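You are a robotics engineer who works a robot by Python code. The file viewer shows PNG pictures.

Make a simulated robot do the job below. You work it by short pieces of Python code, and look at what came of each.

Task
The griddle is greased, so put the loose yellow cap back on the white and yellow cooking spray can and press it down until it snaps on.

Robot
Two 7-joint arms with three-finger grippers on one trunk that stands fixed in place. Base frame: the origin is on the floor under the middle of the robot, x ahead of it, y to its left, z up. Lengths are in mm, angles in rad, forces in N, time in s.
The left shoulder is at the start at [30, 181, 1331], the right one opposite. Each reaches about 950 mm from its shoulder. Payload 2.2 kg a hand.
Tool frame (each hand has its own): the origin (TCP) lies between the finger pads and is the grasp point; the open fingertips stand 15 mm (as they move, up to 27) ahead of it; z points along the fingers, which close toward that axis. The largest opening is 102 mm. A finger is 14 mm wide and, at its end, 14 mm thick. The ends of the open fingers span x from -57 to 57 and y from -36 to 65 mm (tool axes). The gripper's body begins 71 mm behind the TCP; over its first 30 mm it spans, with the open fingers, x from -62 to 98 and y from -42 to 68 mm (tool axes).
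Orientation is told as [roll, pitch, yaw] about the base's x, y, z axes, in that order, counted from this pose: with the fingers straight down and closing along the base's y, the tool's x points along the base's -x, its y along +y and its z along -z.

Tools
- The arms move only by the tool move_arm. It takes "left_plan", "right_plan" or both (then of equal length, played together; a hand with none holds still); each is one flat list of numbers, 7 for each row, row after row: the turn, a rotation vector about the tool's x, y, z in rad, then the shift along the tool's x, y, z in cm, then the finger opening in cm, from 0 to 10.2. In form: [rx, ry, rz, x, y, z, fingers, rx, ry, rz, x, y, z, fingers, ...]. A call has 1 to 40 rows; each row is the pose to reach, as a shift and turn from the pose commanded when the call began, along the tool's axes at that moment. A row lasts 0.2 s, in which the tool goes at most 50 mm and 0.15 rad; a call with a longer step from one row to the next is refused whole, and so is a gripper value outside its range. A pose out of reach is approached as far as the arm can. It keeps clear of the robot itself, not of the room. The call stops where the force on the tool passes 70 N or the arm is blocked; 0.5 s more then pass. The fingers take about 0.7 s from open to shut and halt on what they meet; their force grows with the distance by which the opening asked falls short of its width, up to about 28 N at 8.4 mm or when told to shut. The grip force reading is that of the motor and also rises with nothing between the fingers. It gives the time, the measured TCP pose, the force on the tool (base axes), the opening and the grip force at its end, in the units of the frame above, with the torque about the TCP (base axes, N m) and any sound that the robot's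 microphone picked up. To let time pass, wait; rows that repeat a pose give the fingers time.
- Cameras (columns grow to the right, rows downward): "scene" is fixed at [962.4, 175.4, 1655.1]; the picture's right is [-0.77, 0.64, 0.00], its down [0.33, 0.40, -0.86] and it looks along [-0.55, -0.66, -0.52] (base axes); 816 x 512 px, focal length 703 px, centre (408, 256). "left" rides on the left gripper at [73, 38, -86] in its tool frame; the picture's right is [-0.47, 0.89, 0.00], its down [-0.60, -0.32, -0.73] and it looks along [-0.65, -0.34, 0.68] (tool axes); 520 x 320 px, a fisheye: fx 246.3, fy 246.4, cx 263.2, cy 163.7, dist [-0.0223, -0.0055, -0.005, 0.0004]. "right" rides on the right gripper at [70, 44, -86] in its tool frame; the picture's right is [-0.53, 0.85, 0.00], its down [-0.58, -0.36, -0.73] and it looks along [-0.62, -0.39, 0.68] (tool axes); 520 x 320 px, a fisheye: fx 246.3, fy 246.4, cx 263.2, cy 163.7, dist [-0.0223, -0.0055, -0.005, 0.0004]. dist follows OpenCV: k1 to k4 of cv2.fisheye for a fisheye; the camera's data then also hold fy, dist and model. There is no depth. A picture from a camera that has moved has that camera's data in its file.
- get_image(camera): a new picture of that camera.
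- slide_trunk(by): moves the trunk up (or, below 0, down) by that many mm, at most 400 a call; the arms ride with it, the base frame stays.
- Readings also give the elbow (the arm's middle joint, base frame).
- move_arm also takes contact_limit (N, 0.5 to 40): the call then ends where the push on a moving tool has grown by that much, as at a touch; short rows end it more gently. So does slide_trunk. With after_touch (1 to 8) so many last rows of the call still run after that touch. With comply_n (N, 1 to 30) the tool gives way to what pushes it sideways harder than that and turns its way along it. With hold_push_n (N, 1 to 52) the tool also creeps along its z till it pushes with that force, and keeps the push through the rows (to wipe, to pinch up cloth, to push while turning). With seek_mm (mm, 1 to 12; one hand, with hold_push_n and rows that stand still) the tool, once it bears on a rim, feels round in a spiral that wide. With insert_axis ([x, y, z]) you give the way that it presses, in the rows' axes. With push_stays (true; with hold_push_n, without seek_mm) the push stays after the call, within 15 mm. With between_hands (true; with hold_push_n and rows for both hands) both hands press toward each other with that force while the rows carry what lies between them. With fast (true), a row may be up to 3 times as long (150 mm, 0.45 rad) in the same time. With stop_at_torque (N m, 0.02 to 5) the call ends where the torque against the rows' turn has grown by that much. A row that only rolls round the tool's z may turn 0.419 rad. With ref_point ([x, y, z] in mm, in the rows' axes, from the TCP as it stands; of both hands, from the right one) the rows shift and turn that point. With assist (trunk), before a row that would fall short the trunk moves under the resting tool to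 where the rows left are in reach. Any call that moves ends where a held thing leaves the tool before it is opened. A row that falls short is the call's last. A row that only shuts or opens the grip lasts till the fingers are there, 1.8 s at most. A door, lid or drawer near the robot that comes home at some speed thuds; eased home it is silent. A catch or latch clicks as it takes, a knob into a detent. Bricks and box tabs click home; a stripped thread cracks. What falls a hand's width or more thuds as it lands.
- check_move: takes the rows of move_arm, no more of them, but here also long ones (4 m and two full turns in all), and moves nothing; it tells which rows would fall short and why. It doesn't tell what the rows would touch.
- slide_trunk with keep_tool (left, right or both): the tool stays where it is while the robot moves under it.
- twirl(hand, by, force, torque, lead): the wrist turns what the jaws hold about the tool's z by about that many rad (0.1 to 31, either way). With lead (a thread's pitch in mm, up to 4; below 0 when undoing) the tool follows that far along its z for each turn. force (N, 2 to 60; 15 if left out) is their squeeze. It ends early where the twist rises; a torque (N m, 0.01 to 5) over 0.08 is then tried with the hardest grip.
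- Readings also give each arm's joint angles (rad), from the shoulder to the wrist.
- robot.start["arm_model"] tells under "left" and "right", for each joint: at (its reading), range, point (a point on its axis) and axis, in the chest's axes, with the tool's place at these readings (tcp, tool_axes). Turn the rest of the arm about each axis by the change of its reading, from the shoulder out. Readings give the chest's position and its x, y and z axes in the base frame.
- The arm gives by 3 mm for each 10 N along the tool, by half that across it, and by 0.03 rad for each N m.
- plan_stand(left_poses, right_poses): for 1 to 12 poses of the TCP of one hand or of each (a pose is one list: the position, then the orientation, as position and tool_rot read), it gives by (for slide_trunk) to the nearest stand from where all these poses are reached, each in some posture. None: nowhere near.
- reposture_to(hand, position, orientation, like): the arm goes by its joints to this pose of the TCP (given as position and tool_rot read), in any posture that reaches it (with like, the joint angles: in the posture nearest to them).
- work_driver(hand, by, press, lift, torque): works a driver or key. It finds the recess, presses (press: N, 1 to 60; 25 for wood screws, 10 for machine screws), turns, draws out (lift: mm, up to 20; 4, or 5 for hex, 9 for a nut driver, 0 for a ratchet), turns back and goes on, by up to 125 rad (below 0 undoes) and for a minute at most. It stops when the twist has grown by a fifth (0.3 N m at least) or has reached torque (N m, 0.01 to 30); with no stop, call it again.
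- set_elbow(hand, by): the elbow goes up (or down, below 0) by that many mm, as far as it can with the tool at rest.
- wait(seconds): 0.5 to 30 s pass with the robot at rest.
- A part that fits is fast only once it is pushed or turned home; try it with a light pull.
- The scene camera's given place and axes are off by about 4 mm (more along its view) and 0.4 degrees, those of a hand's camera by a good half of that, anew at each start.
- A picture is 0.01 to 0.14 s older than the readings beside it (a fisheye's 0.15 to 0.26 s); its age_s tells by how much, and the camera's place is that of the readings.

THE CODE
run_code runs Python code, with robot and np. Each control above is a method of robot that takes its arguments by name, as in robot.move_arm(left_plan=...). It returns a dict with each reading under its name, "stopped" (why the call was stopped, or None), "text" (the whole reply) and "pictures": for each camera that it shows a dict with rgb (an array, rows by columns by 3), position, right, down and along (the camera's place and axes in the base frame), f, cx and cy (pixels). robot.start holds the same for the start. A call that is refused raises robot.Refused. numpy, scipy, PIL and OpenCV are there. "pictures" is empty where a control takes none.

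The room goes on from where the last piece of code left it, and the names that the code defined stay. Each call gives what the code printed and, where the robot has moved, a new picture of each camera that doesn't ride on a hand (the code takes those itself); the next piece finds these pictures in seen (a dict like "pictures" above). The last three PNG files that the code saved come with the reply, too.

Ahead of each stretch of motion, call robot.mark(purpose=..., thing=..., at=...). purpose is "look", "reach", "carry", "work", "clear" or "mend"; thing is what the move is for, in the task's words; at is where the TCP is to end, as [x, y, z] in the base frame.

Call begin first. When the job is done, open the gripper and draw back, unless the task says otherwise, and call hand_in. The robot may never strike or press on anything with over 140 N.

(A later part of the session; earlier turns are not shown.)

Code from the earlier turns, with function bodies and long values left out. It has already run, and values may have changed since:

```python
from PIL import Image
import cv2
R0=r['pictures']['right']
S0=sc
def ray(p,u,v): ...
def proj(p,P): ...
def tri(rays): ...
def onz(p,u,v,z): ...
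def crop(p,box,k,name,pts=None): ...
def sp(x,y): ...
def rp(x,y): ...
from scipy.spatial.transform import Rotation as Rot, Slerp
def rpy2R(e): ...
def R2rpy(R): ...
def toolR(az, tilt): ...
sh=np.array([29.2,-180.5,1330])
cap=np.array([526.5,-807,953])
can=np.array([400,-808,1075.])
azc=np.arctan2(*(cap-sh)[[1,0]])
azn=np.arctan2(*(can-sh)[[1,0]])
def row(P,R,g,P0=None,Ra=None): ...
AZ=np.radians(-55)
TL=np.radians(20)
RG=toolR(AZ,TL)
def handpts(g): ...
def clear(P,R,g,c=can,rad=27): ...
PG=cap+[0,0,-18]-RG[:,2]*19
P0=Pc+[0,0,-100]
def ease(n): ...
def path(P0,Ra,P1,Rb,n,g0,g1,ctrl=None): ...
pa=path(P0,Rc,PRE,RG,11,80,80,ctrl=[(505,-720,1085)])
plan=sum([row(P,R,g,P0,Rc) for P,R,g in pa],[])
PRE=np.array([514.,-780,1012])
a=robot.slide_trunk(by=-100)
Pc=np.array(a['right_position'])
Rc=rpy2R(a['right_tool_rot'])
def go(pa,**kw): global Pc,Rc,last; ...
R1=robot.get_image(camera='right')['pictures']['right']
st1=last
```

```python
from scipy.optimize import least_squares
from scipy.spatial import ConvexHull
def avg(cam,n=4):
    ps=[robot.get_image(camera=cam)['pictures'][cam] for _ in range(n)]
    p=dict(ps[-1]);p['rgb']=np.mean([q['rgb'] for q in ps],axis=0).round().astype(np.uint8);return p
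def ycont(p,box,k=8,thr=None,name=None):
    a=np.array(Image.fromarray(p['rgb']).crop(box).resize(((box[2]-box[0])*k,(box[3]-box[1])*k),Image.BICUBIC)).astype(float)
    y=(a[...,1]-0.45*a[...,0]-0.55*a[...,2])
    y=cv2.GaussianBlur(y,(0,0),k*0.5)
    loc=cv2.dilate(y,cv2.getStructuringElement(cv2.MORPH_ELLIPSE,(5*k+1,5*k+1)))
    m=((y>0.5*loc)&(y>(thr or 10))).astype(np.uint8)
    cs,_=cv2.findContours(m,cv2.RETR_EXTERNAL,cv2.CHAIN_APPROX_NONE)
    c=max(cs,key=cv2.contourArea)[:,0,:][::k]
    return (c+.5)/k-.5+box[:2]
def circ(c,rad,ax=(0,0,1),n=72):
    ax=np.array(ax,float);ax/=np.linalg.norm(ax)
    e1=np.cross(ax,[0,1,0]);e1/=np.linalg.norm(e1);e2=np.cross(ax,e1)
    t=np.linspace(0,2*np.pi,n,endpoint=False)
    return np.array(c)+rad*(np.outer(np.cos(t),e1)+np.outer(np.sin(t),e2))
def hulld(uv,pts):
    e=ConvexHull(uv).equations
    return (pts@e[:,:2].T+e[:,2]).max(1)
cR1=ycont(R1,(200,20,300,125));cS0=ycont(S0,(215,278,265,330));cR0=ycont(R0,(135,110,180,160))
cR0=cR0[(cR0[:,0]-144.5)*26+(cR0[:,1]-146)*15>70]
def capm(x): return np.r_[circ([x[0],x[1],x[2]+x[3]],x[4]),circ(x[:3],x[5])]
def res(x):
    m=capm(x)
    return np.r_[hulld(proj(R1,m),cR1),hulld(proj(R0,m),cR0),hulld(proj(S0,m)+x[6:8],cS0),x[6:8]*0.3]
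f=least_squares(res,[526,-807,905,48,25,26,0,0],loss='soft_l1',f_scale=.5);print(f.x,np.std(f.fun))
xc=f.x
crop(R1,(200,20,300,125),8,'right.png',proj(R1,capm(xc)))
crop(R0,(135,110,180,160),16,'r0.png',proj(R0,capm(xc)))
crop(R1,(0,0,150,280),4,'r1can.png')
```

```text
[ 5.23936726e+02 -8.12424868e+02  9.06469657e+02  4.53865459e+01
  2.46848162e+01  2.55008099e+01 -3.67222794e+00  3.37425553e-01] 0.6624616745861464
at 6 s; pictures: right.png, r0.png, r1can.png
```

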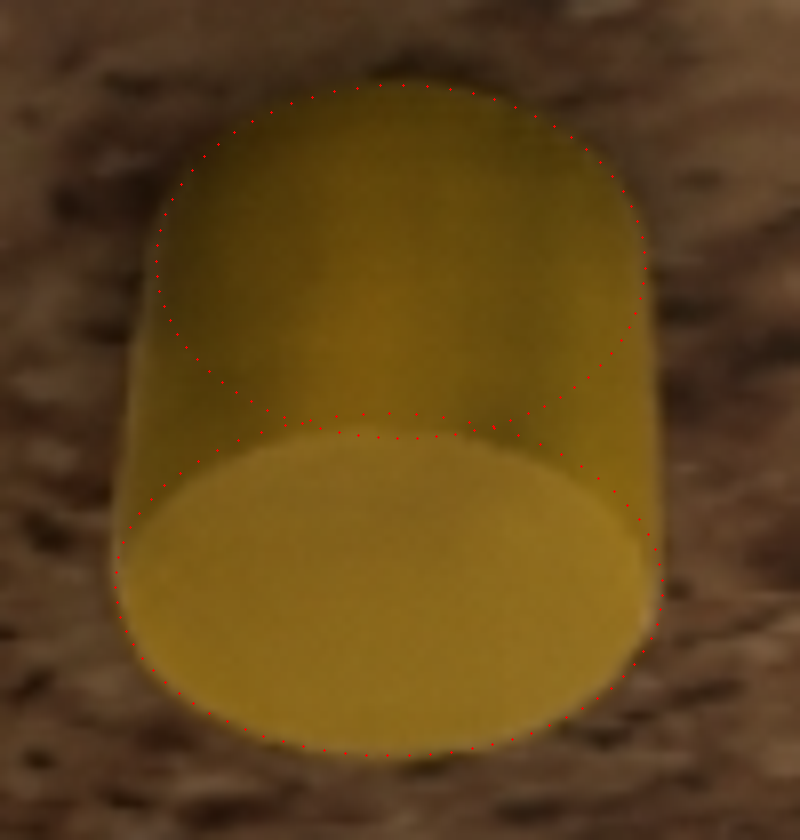

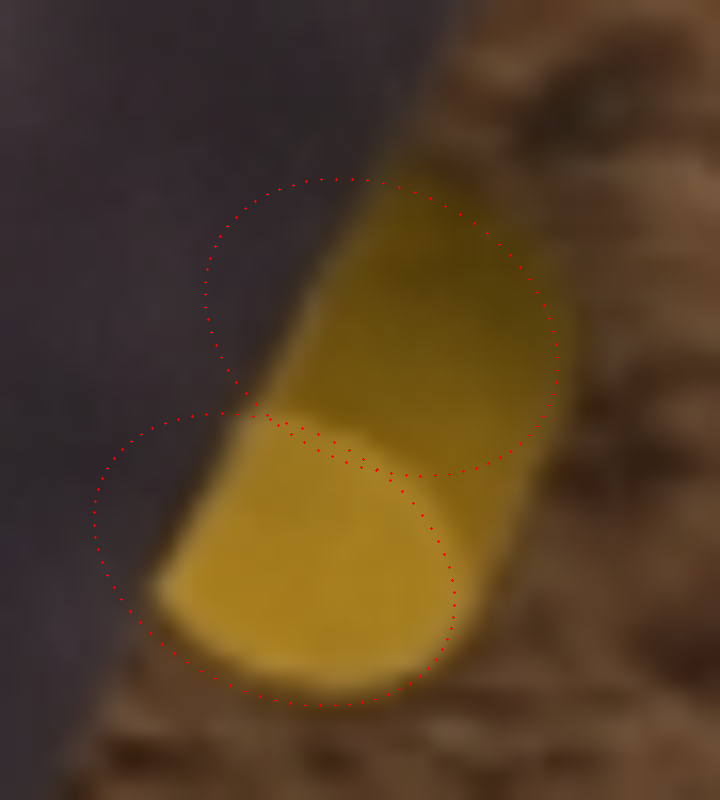

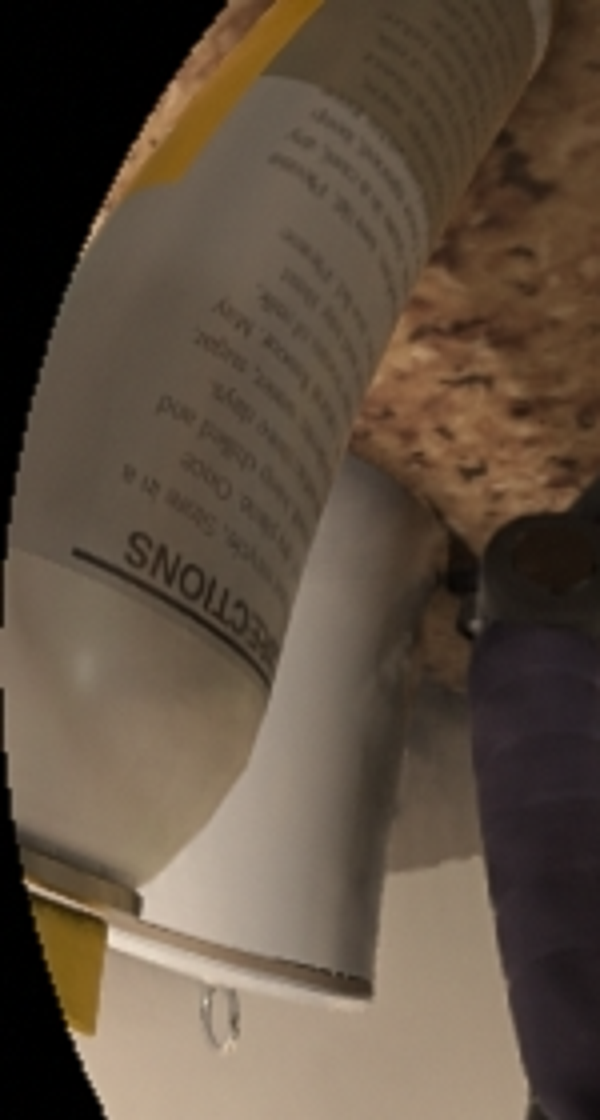

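```python
R1=avg('right');S1=avg('scene')
def pose(st): return np.array(st['right_position']),rpy2R(st['right_tool_rot'])
def fingers(st,tip=None):
    P,R=pose(st);g=st['right_gripper_width'];rho=g/2+7
    tip=tip or 27-57*(1-np.sqrt(1-((g/2-16)/57)**2));o=[]
    for a in np.radians([90,210,330]):
        for z in (tip,tip-20,tip-40):
            o.append(circ([rho*np.cos(a),rho*np.sin(a),z],7,n=36))
    return np.vstack(o)@R.T+P
crop(R1,(120,60,410,260),4,'right.png',proj(R1,fingers(st1)))
crop(S1,(205,230,295,330),10,'sc.png',np.r_[proj(S1,fingers(st1)),proj(S1,capm(xc))])
P,R=pose(st1);print(R.T@(R1['position']-P),R.T@R1['along'])
```

```text
[ 69.38271935  43.24385889 -84.66555926] [-0.61749061 -0.39151199  0.68212687]
at 6 s; pictures: right.png, sc.png
```

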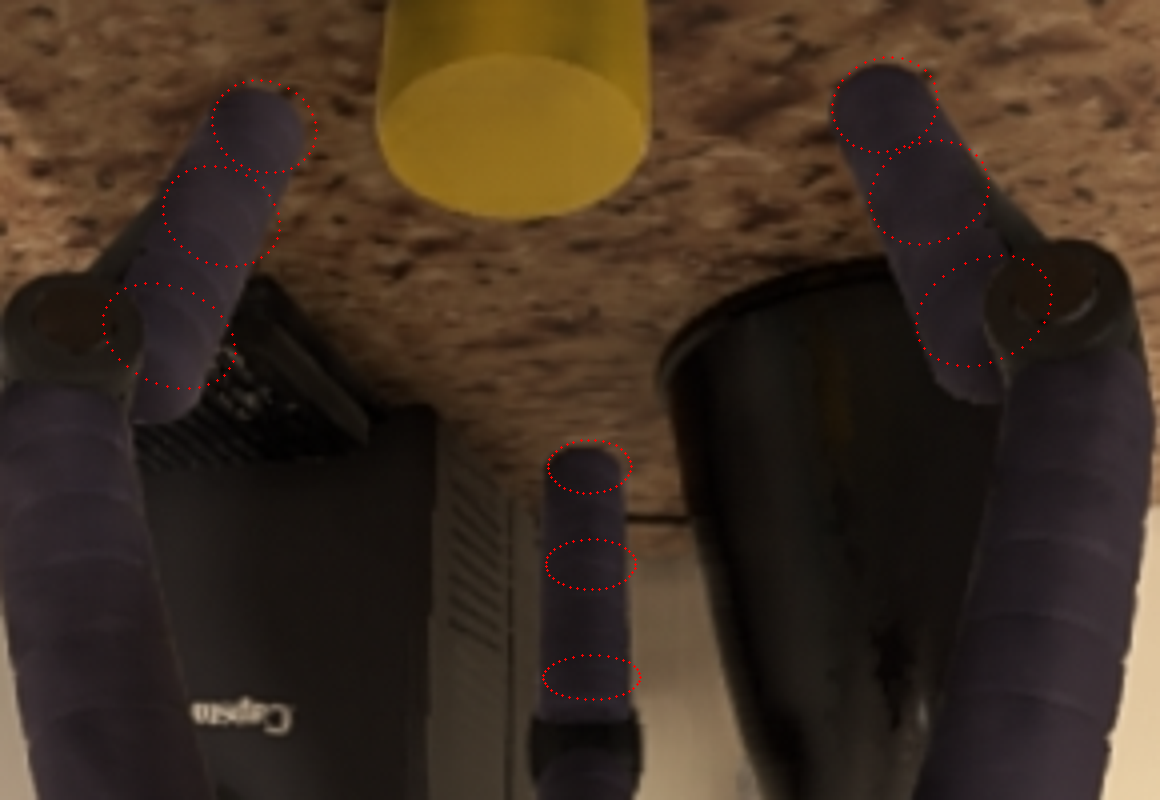

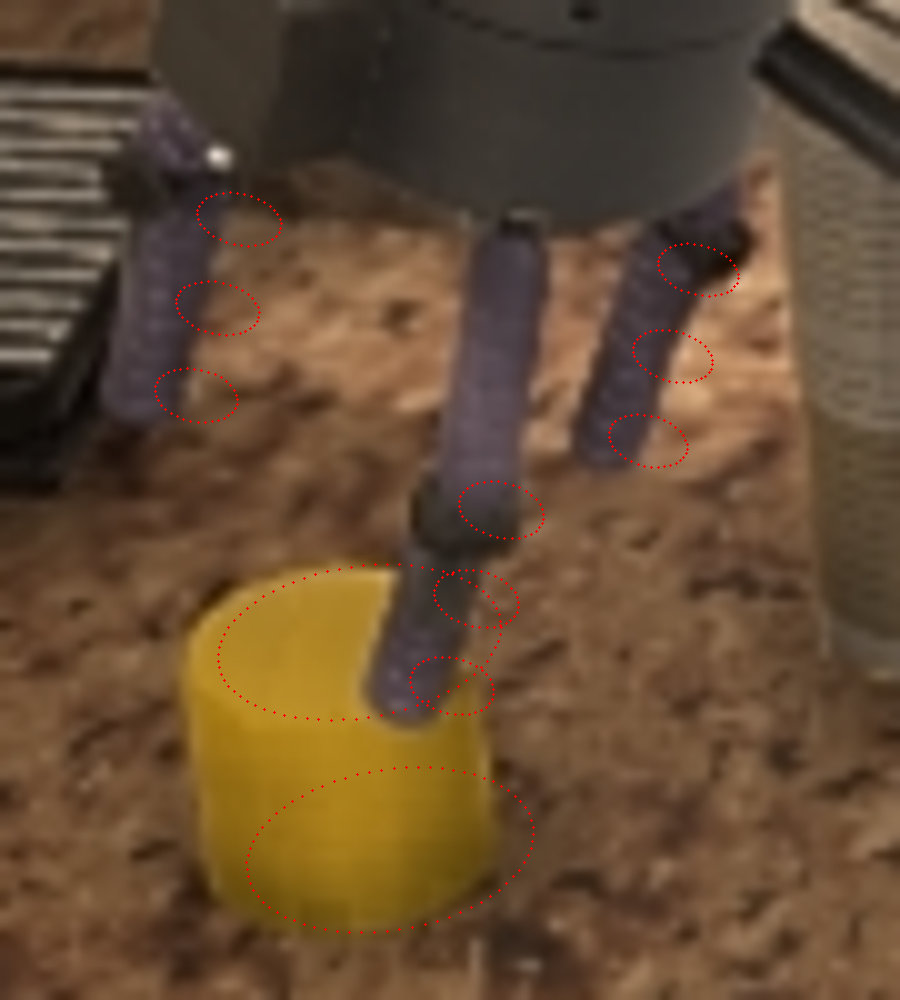

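```python
SOFF=np.array([-4.6,0.7])
cap=np.array([523,-811,953.5])
PG=np.array([520.,-806.5,955.])
Pm,Rm=pose(last)
T=Pc+(PG-Pm)
pa=path(Pc,Rc,T,RG,6,77,70,ctrl=[T+[-1,5,28]])
print(robot.check_move(right_plan=sum([row(*p) for p in pa],[]))['text'],clear(PG,RG,77,c=np.array([397,-808,1075])))
robot.mark(purpose='reach',thing='yellow cap',at=[float(x) for x in PG])
go(pa)
R2=avg('right');S2=avg('scene');st2=last
xc2=np.array([523,-811,907,46.5,24.7,25.7])
crop(R2,(120,40,410,260),4,'right.png',np.r_[proj(R2,capm(xc2))])
crop(S2,(195,250,285,340),10,'sc.png',np.r_[proj(S2,fingers(st2)),proj(S2,capm(xc2))]+SOFF)
```

```text
every row is in reach 27.22680939746251
clock: 7.2
right_position: [518.7, -806.9, 955.5]
right_tool_rot: [-0.181, -0.301, -0.403]
right_force: [0.4, -0.5, -0.7]
right_ft_torque: [0.02, 0.03, 0.03]
right_gripper_width: 69.8
right_gripper_force: 0.1
right_joint angles: [0.89, 1.11, -0.003, 0.557, -0.286, 0.86, -0.379]
right_elbow: [250.6, -483.5, 1262.5]
right joints allow a turn about the tool's z of: [3.316, -2.618]
trunk travel left (down, up): [-315.0, 225.0]
chest position: [4.7, -3.0, 1228.3]
chest axes: [[1.0, 0.0, -0.0036], [0.0, 1.0, 0.0026], [0.0036, -0.0026, 1.0]]
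cmd [ 519.2 -808.1  953.5] [-0.18  -0.301 -0.409]
at 7 s; pictures: scene, right.png, sc.png
```

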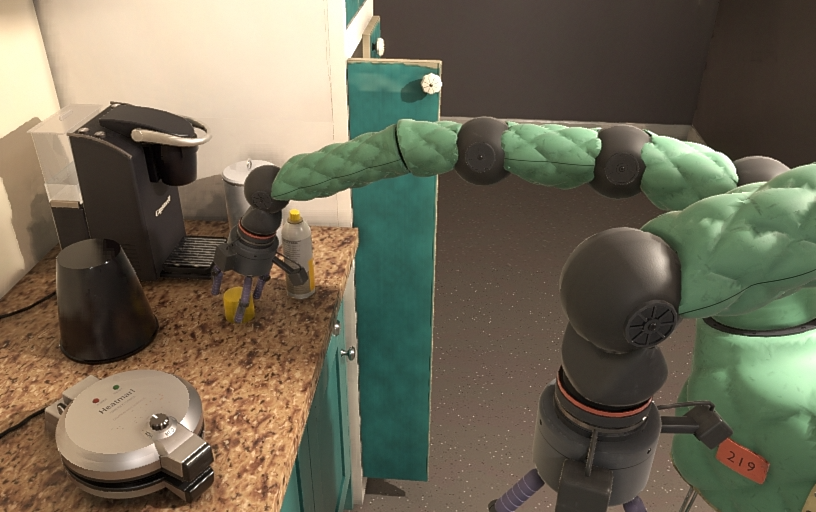

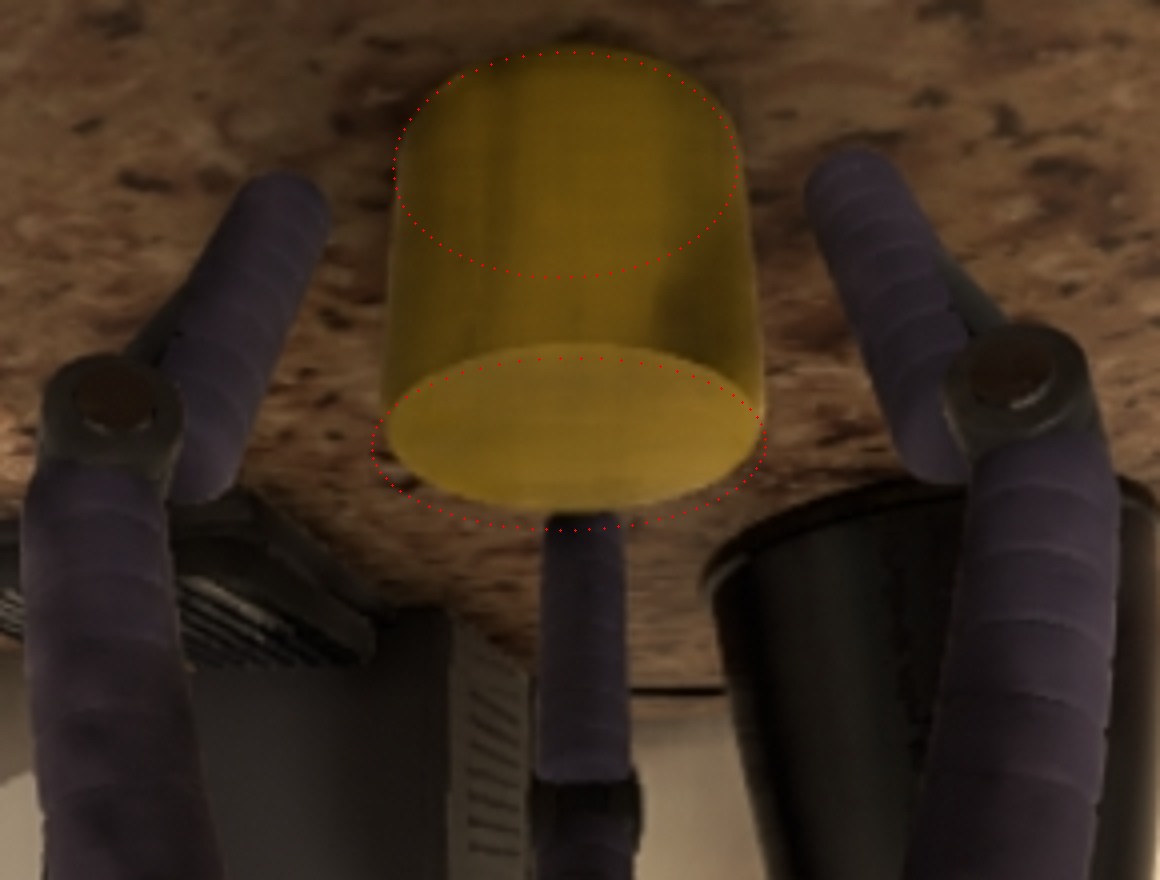

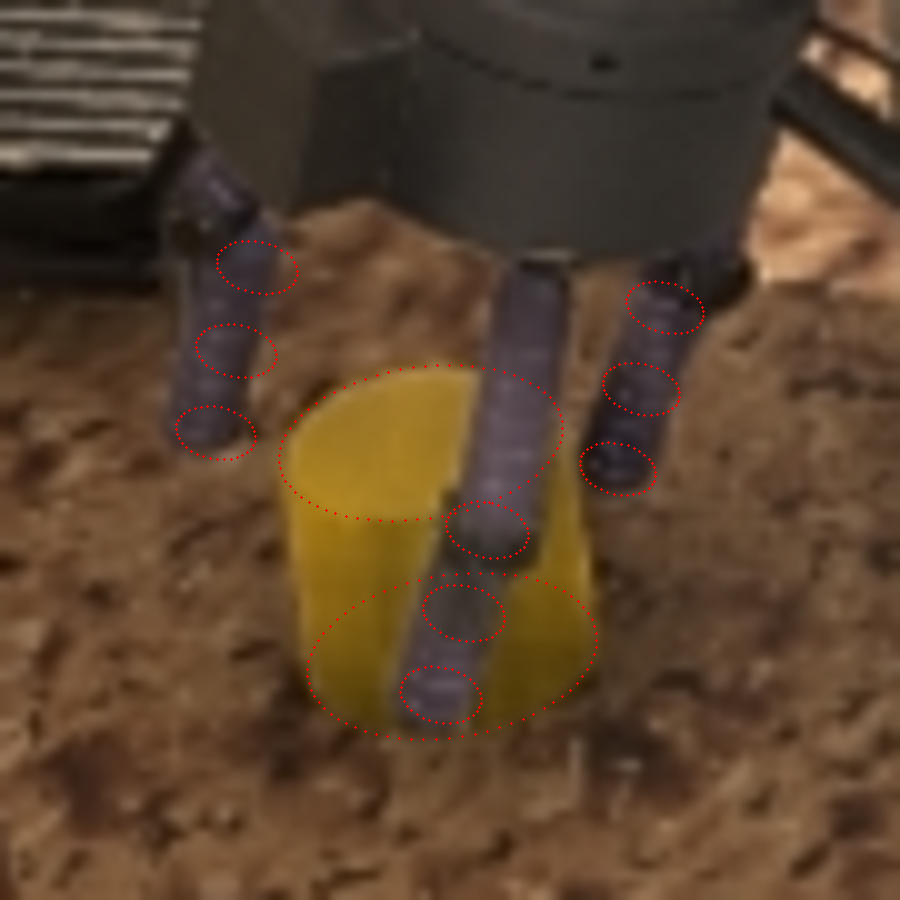

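```python
cR2=ycont(R2,(200,40,325,180))
# inner edge: near rim of the top face
def inner(p,us,v0,v1):
    a=cv2.GaussianBlur(p['rgb'].astype(float).sum(2),(0,0),0.8);g=np.gradient(a,axis=0);o=[]
    for u in us:
        i=v0+np.argmax(g[v0:v1,u]);y=g[i-1:i+2,u];o.append((u,i+0.5*(y[0]-y[2])/(y[0]-2*y[1]+y[2])))
    return np.array(o)
iR1=inner(R1,range(224,275,2),68,90);iR2=inner(R2,range(226,302,2),120,145)
def res(x):
    m=capm(x)
    return np.r_[hulld(proj(R1,m),cR1)-x[8],hulld(proj(R2,m),cR2)-x[8],hulld(proj(R1,m[:72]),iR1),hulld(proj(R2,m[:72]),iR2),hulld(proj(S0,m)+x[6:8],cS0)-x[9],(x[6:8]-[-5,0.7])*2]
f=least_squares(res,[523,-811,905,47,25,26,-5,0,0,0],loss='soft_l1',f_scale=.5);np.set_printoptions(suppress=True,precision=3);print(f.x,np.std(f.fun))
xc=f.x
crop(R2,(200,40,325,180),7,'right.png',proj(R2,capm(xc)))
crop(R2,(0,0,520,320),2,'r2.png')
```

```text
[ 528.308 -817.605  897.46    49.845   26.06    27.17    -0.612   -2.408
   -1.075   -1.276] 1.147547600322888
at 7 s; pictures: right.png, r2.png
```

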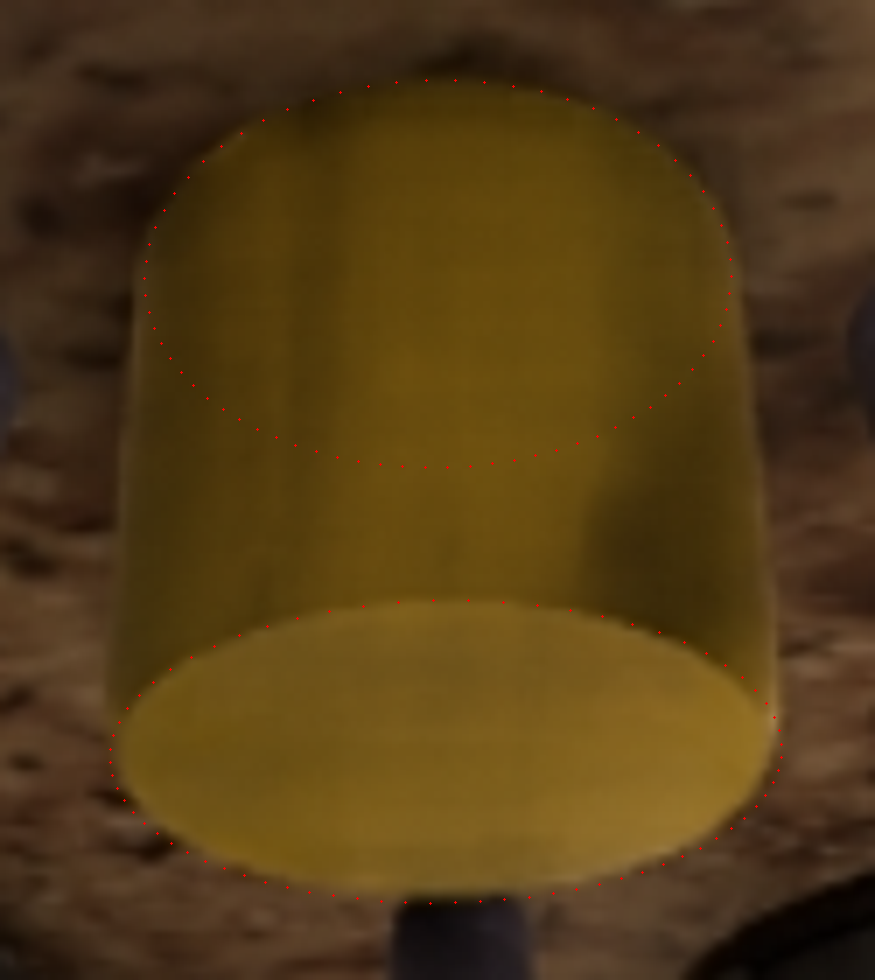

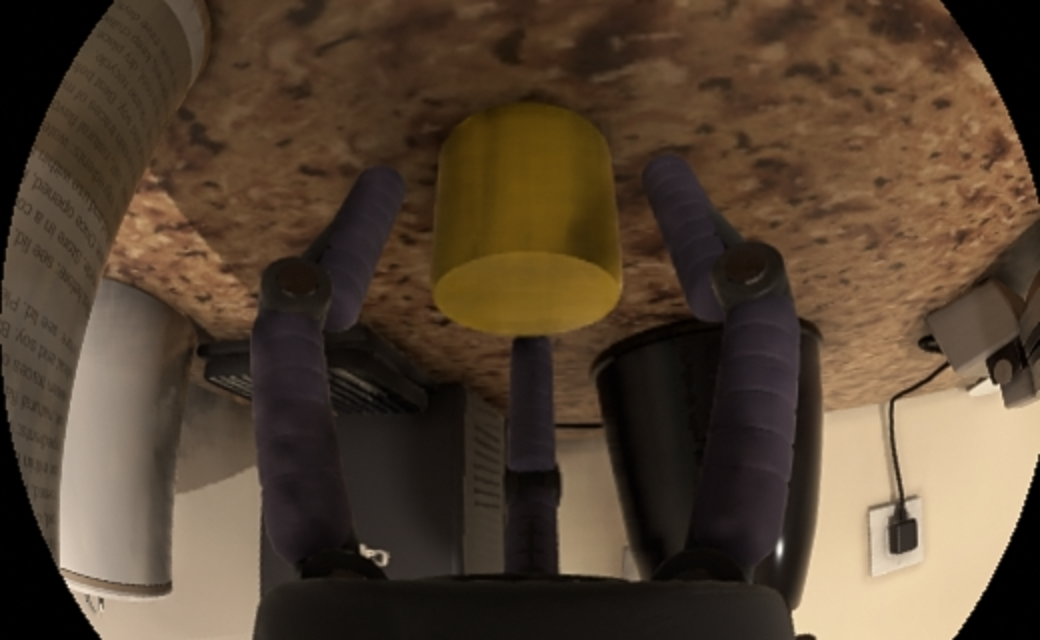

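```python
T=Pc+[1.2,0,-2]
go([(T,RG,62),(T,RG,55),(T,RG,49),(T,RG,44),(T,RG,38)])
R3=avg('right');S3=avg('scene');st3=last
crop(R3,(120,40,410,260),4,'right.png',np.r_[proj(R3,capm(xc))])
crop(S3,(195,250,285,340),10,'sc.png',np.r_[proj(S3,capm(xc2))]+SOFF)
```

```text
clock: 9.6
right_position: [521.2, -805.6, 953.7]
right_tool_rot: [-0.182, -0.296, -0.402]
right_force: [0.3, -0.5, 2.0]
right_mean force: [-0.16, -0.07, 0.68]
right_ft_torque: [-0.01, 0.02, 0.02]
right_gripper_width: 51.7
right_gripper_force: 27.7
right_joint angles: [0.887, 1.127, -0.012, 0.539, -0.286, 0.873, -0.379]
right_elbow: [251.5, -481.2, 1258.0]
right joints allow a turn about the tool's z of: [3.316, -2.618]
trunk travel left (down, up): [-315.0, 225.0]
chest position: [4.6, -2.8, 1228.3]
chest axes: [[1.0, 0.0, -0.0035], [0.0, 1.0, 0.0024], [0.0035, -0.0024, 1.0]]
cmd [ 520.4 -808.1  951.5] [-0.18  -0.301 -0.409]
at 10 s; pictures: scene, right.png, sc.png
```

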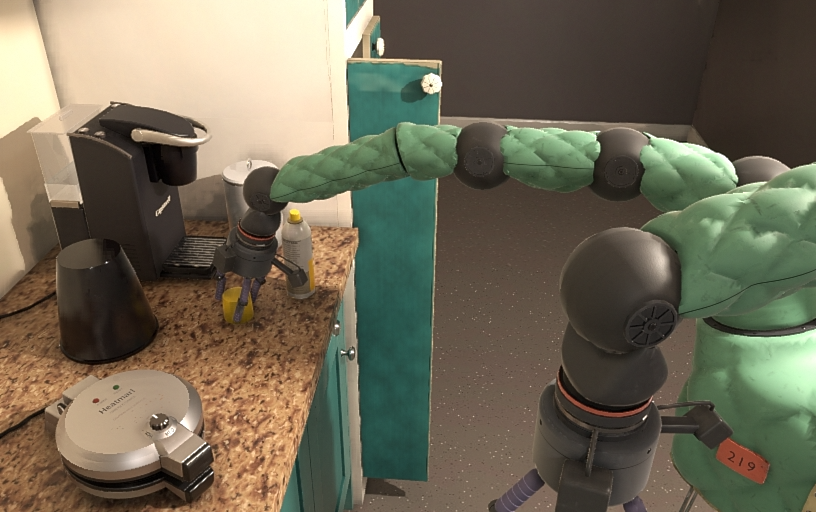

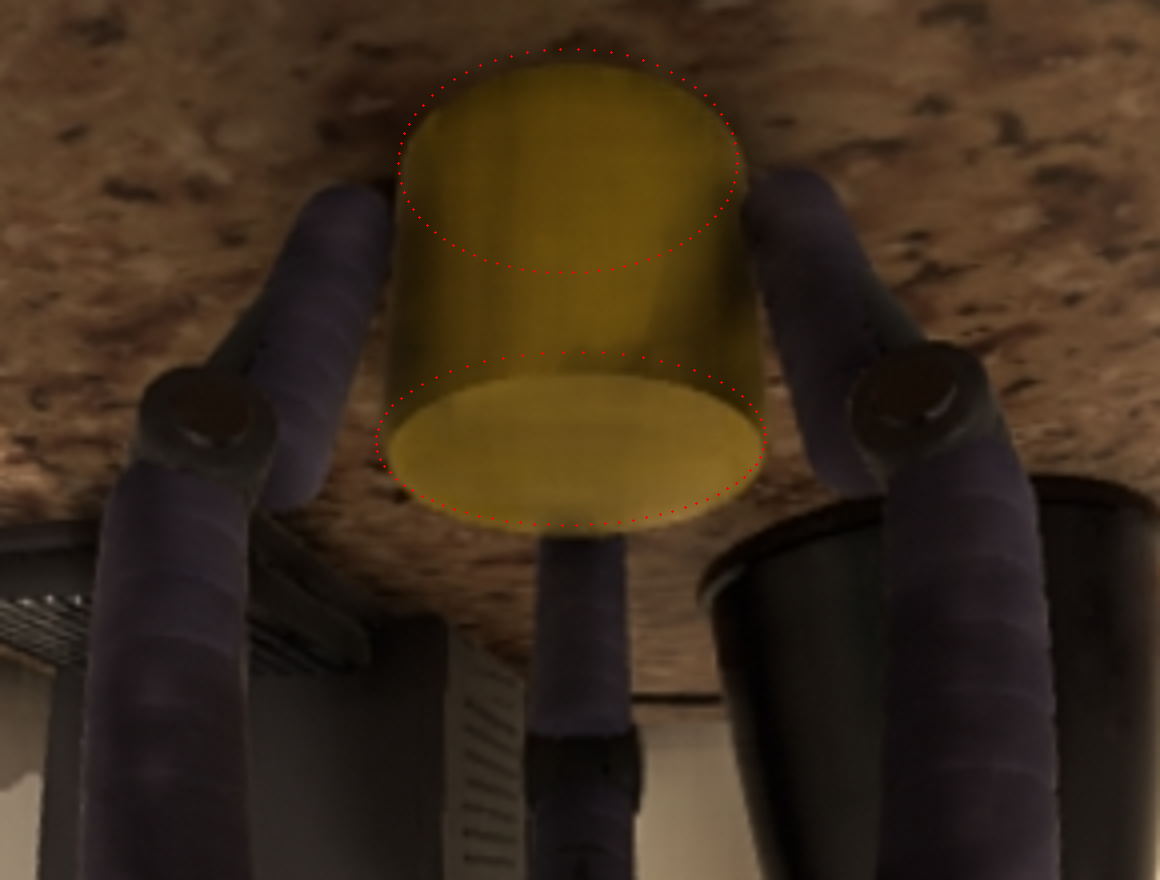

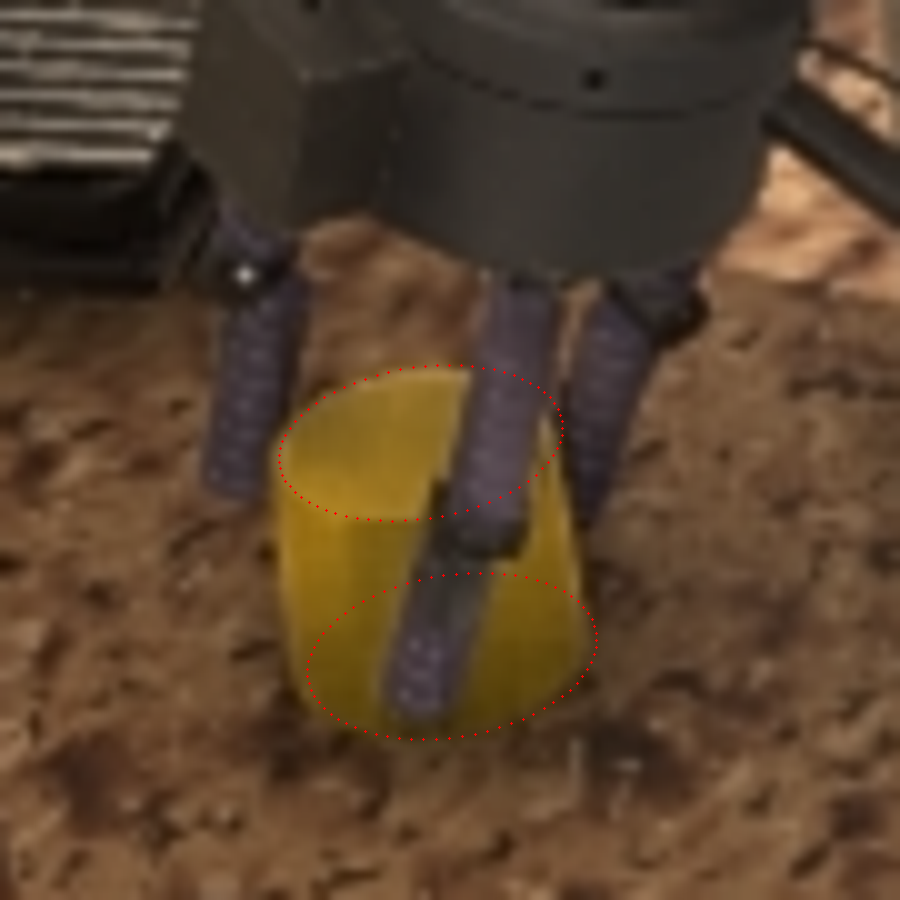

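```python
SOFF=np.array([-5.0,0.7])
def sray(u,v): return ray(S0,u-SOFF[0],v-SOFF[1])
print(tri([sray(*sp(566,128)),ray(R0,*rp(172,675))]))
# can's silhouette edge in R1
for uv in [(430/4,260/4),(352/4,440/4),(272/4,690/4),(250/4,765/4),(140/4,895/4),(96/4,1033/4)]:
    o,d=ray(R1,uv[0]-.5,uv[1]-.5);h=d[:2]/np.linalg.norm(d[:2]);c=np.array([396,-807])-o[:2]
    print(np.round(h[0]*c[1]-h[1]*c[0],1),np.round(o[2]+d[2]/np.linalg.norm(d[:2])*(c@h),1))
can=np.array([396,-807,1076.])
PA=np.array([393,-801,1148.])
pa=path(Pc,Rc,PA,RG,13,38,38,ctrl=[(520,-803,1130),(500,-798,1175)])
for P,R,g in pa:
    cb=P+[4,-6,-50]
    print(P.round(),round(clear(P,R,52,c=can)),round(np.hypot(max(np.hypot(*(cb-can)[:2])-52,0),max(cb[2]-can[2],0))))
print(np.linalg.norm(np.diff([Pc]+[p[0] for p in pa],axis=0),axis=1))
print(robot.check_move(right_plan=sum([row(*p) for p in pa],[]))['text'])
```

```text
(array([ 399.766, -795.276, 1082.681]), [np.float64(1.6767641773808042), np.float64(1.6767641773809256)])
-28.1 961.2
-28.2 995.5
-27.7 1032.1
-26.9 1042.0
-14.4 1061.3
-9.2 1079.5
[ 520. -808.  960.] 28 77
[ 520. -807.  984.] 30 76
[ 519. -806. 1017.] 34 75
[ 516. -805. 1053.] 39 72
[ 511. -803. 1087.] 38 67
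[ 503. -802. 1115.] 46 59
[ 490. -801. 1136.] 46 47
[ 473. -800. 1149.] 47 37
[ 453. -800. 1155.] 48 30
[ 432. -800. 1155.] 48 29
[ 412. -801. 1152.] 46 26
[ 398. -801. 1149.] 43 23
[ 393. -801. 1148.] 42 22
[ 8.909 23.621 32.746 36.087 34.537 29.852 24.492 21.142 20.75  21.154
 19.552 14.393  5.491]
every row is in reach
at 10 s; pictures: scene
```

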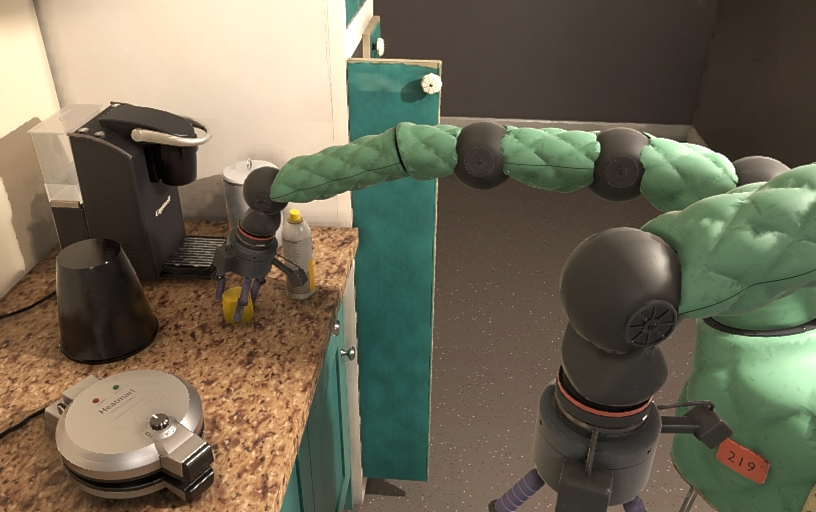

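```python
from scipy.ndimage import map_coordinates
def capmodel(x,shape):
    ax=np.array([x[3],x[4],1.]);ax/=np.linalg.norm(ax)
    h,rt,rb,rs=shape
    return np.r_[circ(x[:3]+ax*h,rt,ax),circ(x[:3],rb,ax),circ(x[:3]+ax*(h-2),rs,ax)]
def edges(p,uv,w=3,n=140,feat='y'):
    H=ConvexHull(uv);poly=uv[np.r_[H.vertices,H.vertices[0]]]
    L=np.r_[0,np.cumsum(np.linalg.norm(np.diff(poly,axis=0),axis=1))];t=np.linspace(0,L[-1],n,endpoint=False)
    q=np.c_[np.interp(t,L,poly[:,0]),np.interp(t,L,poly[:,1])]
    tg=np.roll(q,-1,0)-np.roll(q,1,0);nr=np.c_[tg[:,1],-tg[:,0]];nr/=np.linalg.norm(nr,axis=1)[:,None]
    a=p['rgb'].astype(float)
    F=(a[...,1]-0.3*a[...,0]-0.7*a[...,2]) if feat=='y' else a.sum(2)
    F=cv2.GaussianBlur(F,(0,0),0.6);ss=np.arange(-w,w+.01,.1);o=[]
    for qi,ni in zip(q,nr):
        xy=qi+ss[:,None]*ni;v=map_coordinates(F,[xy[:,1],xy[:,0]],order=3,prefilter=False);g=-np.gradient(v)
        o.append(xy[np.argmax(g)])
    return np.array(o),nr
def fitcap(p,x0,shape,free_shape=False,ws=(7,3,2)):
    x=np.array(x0,float);shape=list(shape)
    for w in ws:
        m=proj(p,capmodel(x,shape));eo,_=edges(p,m,w);ei,nr=edges(p,m[:72],w,100,'b');ei=ei[nr[:,1]<-0.5]
        def un(v):
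            return (np.r_[v[:3],0,0],[v[3],v[4],shape[2],v[5]]) if free_shape else (v,shape)
        def res(v):
            m=proj(p,capmodel(*un(v)));return np.r_[hulld(m,eo),hulld(m[:72],ei)]
        f=least_squares(res,np.r_[x[:3],shape[0],shape[1],shape[3]] if free_shape else x,loss='soft_l1',f_scale=.3,x_scale='jac')
        x,shape=un(f.x)
    return x,shape,np.std(f.fun)
x2,SH,e=fitcap(R2,[524.5,-812.5,904,0,0],[47,24.3,25.7,25.2],True);print(x2,SH,e)
print(fitcap(R2,x2,SH)[::2]);print(fitcap(R1,x2,SH)[::2])
x3,_,e=fitcap(R3,x2+[0,0,1.5,.04,-.05],SH);print(x3,e)
crop(R3,(200,40,325,185),7,'right.png',proj(R3,capmodel(x3,SH)[:144]))
```

```text
[ 523.257 -810.164  906.26     0.       0.   ] [np.float64(45.033274581822695), np.float64(23.43821451114612), 25.7, np.float64(24.567343742679714)] 0.27836548615719187
(array([ 523.323, -810.129,  906.267,   -0.003,   -0.001]), np.float64(0.27567935271529265))
(array([ 522.578, -810.709,  909.304,    0.002,   -0.001]), np.float64(0.22489252177396923))
[ 524.609 -810.991  907.788    0.002   -0.001] 0.6707388532053523
at 10 s; pictures: right.png
```

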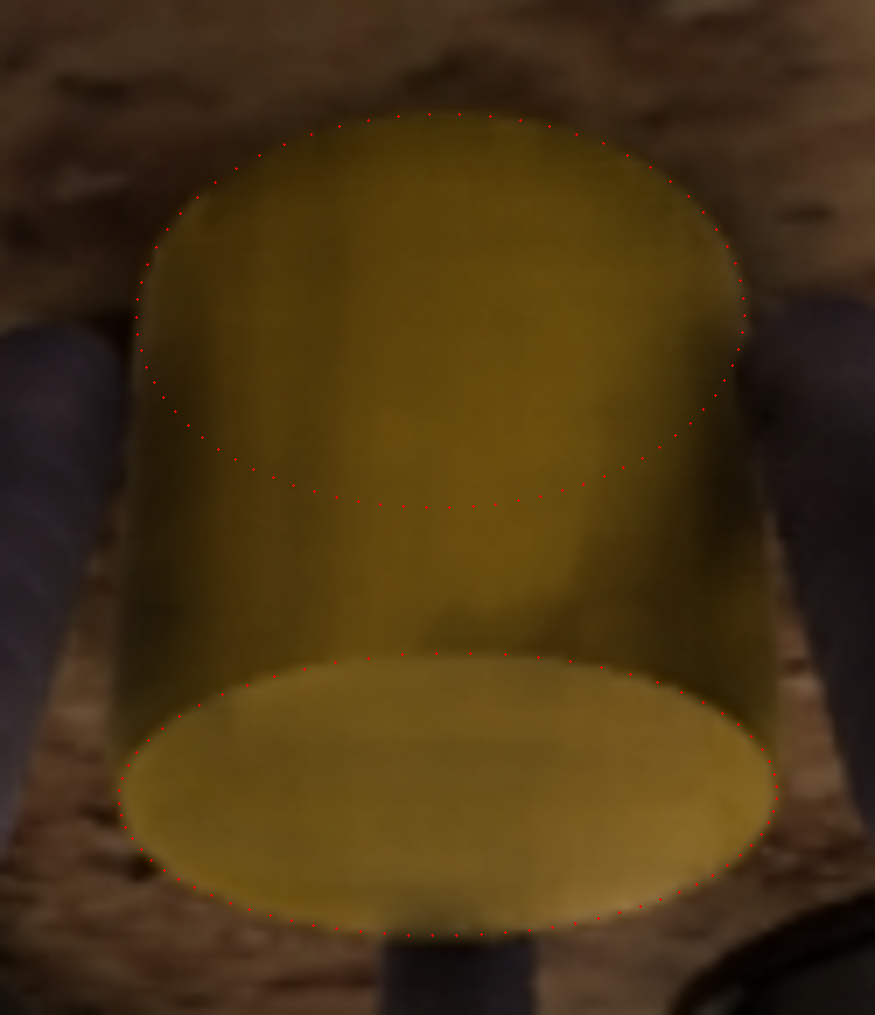

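```python
PA=np.array([393,-801,1143.])
robot.mark(purpose='carry',thing='yellow cap',at=[393,-801,1090])
go(path(Pc,Rc,PA,RG,13,38,38,ctrl=[(520,-803,1130),(500,-798,1175)]))
R4=avg('right');S4=avg('scene');st4=last
dP=R4['position']-R3['position']
x4,_,e=fitcap(R4,x3+np.r_[dP,0,0],SH);print(x4,e,x3[:3]+dP)
crop(R4,(180,0,350,185),6,'right.png',proj(R4,capmodel(x4,SH)[:144]))
crop(S4,(250,150,340,310),7,'sc.png',proj(S4,capmodel(x4,SH)[:144])+SOFF)
```

```text
clock: 11.2
right_position: [504.6, -799.7, 1107.7]
right_tool_rot: [-0.182, -0.299, -0.404]
right_force: [-0.1, 0.9, -0.2]
right_ft_torque: [0.0, -0.01, -0.01]
right_gripper_width: 35.6
right_gripper_force: 0.1
right_joint angles: [0.852, 0.845, -0.021, 0.693, -0.283, 1.014, -0.384]
right_elbow: [233.6, -472.9, 1360.8]
right joints allow a turn about the tool's z of: [3.316, -2.618]
trunk travel left (down, up): [-314.0, 226.0]
chest position: [4.1, -2.5, 1228.3]
chest axes: [[1.0, 0.0001, -0.0031], [-0.0001, 1.0, 0.0022], [0.0031, -0.0022, 1.0]]
stopped in row 6 (right hand): the held thing left the tool; the commanded pose is now the measured one
cmd [ 504.6 -799.7 1107.7] [-0.182 -0.299 -0.404]
[ 514.624 -810.835 1056.228    0.01    -0.002] 1.4625192119573283 [ 509.409 -805.391 1061.988]
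at 11 s; pictures: scene, right.png, sc.png
```

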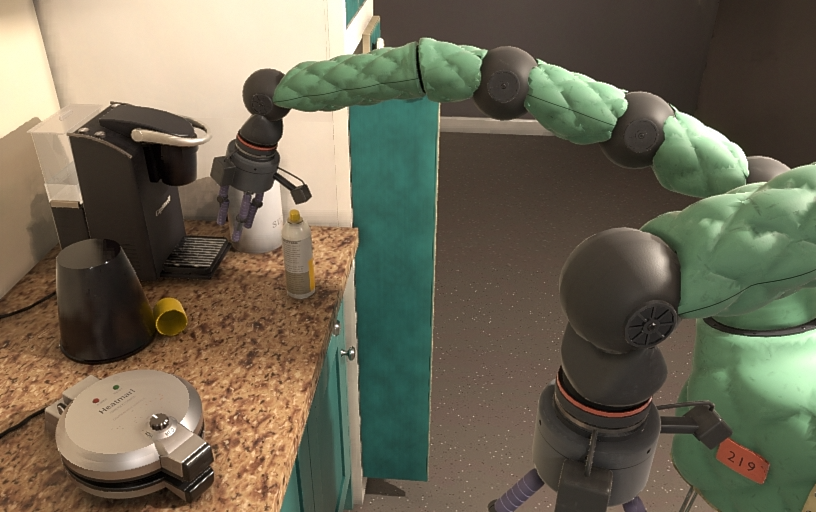

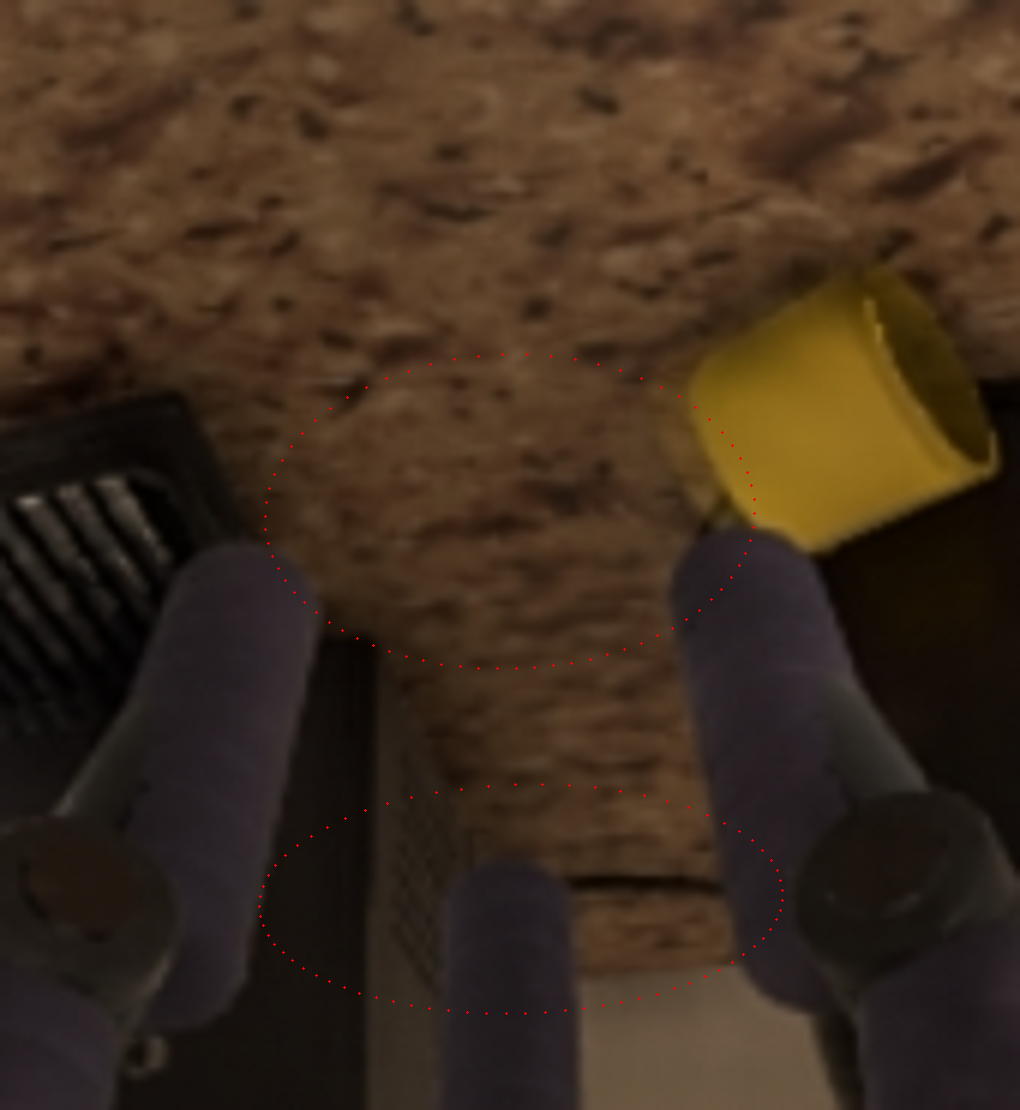

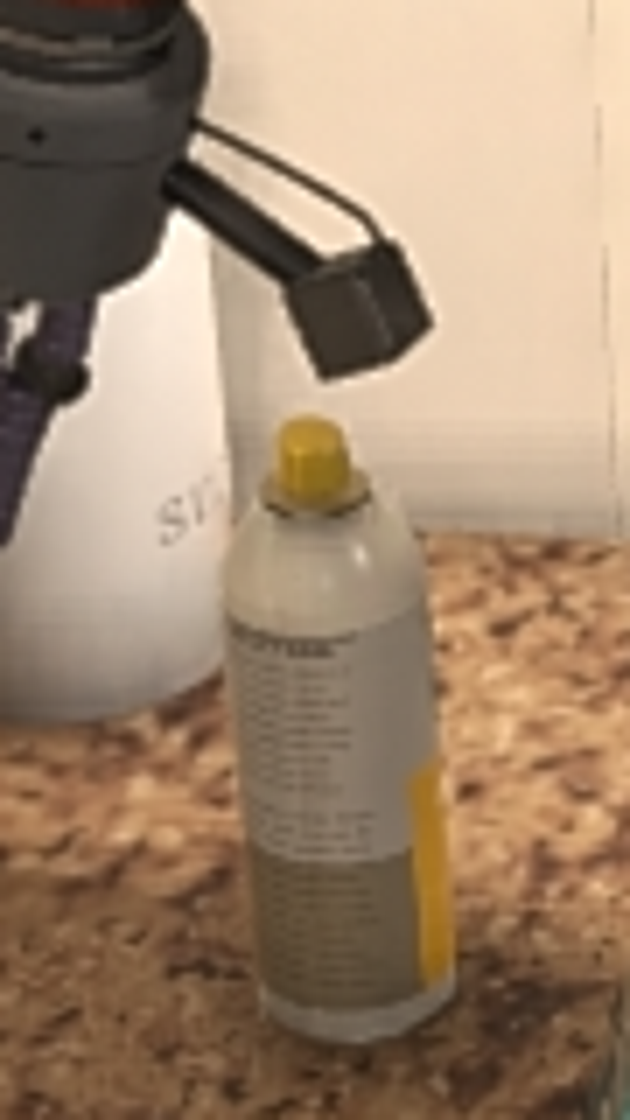

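```python
R5=avg('right',6);S5=avg('scene',6);L5=avg('left',4)
crop(R5,(0,0,520,320),2,'right.png')
a=np.hstack([np.array(Image.fromarray(p['rgb']).crop((130,280,210,360)).resize((640,640),Image.BICUBIC)) for p in (S4,S5)]);Image.fromarray(a).save('sc.png')
a=np.hstack([np.array(Image.fromarray(p['rgb']).crop((280,30,360,110)).resize((640,640),Image.BICUBIC)) for p in (R4,R5)]);Image.fromarray(a).save('r2.png')
print(onz(S5,170+5,316,932))
```

```text
[ 633.016 -851.26   932.   ]
at 11 s; pictures: right.png, sc.png, r2.png
```

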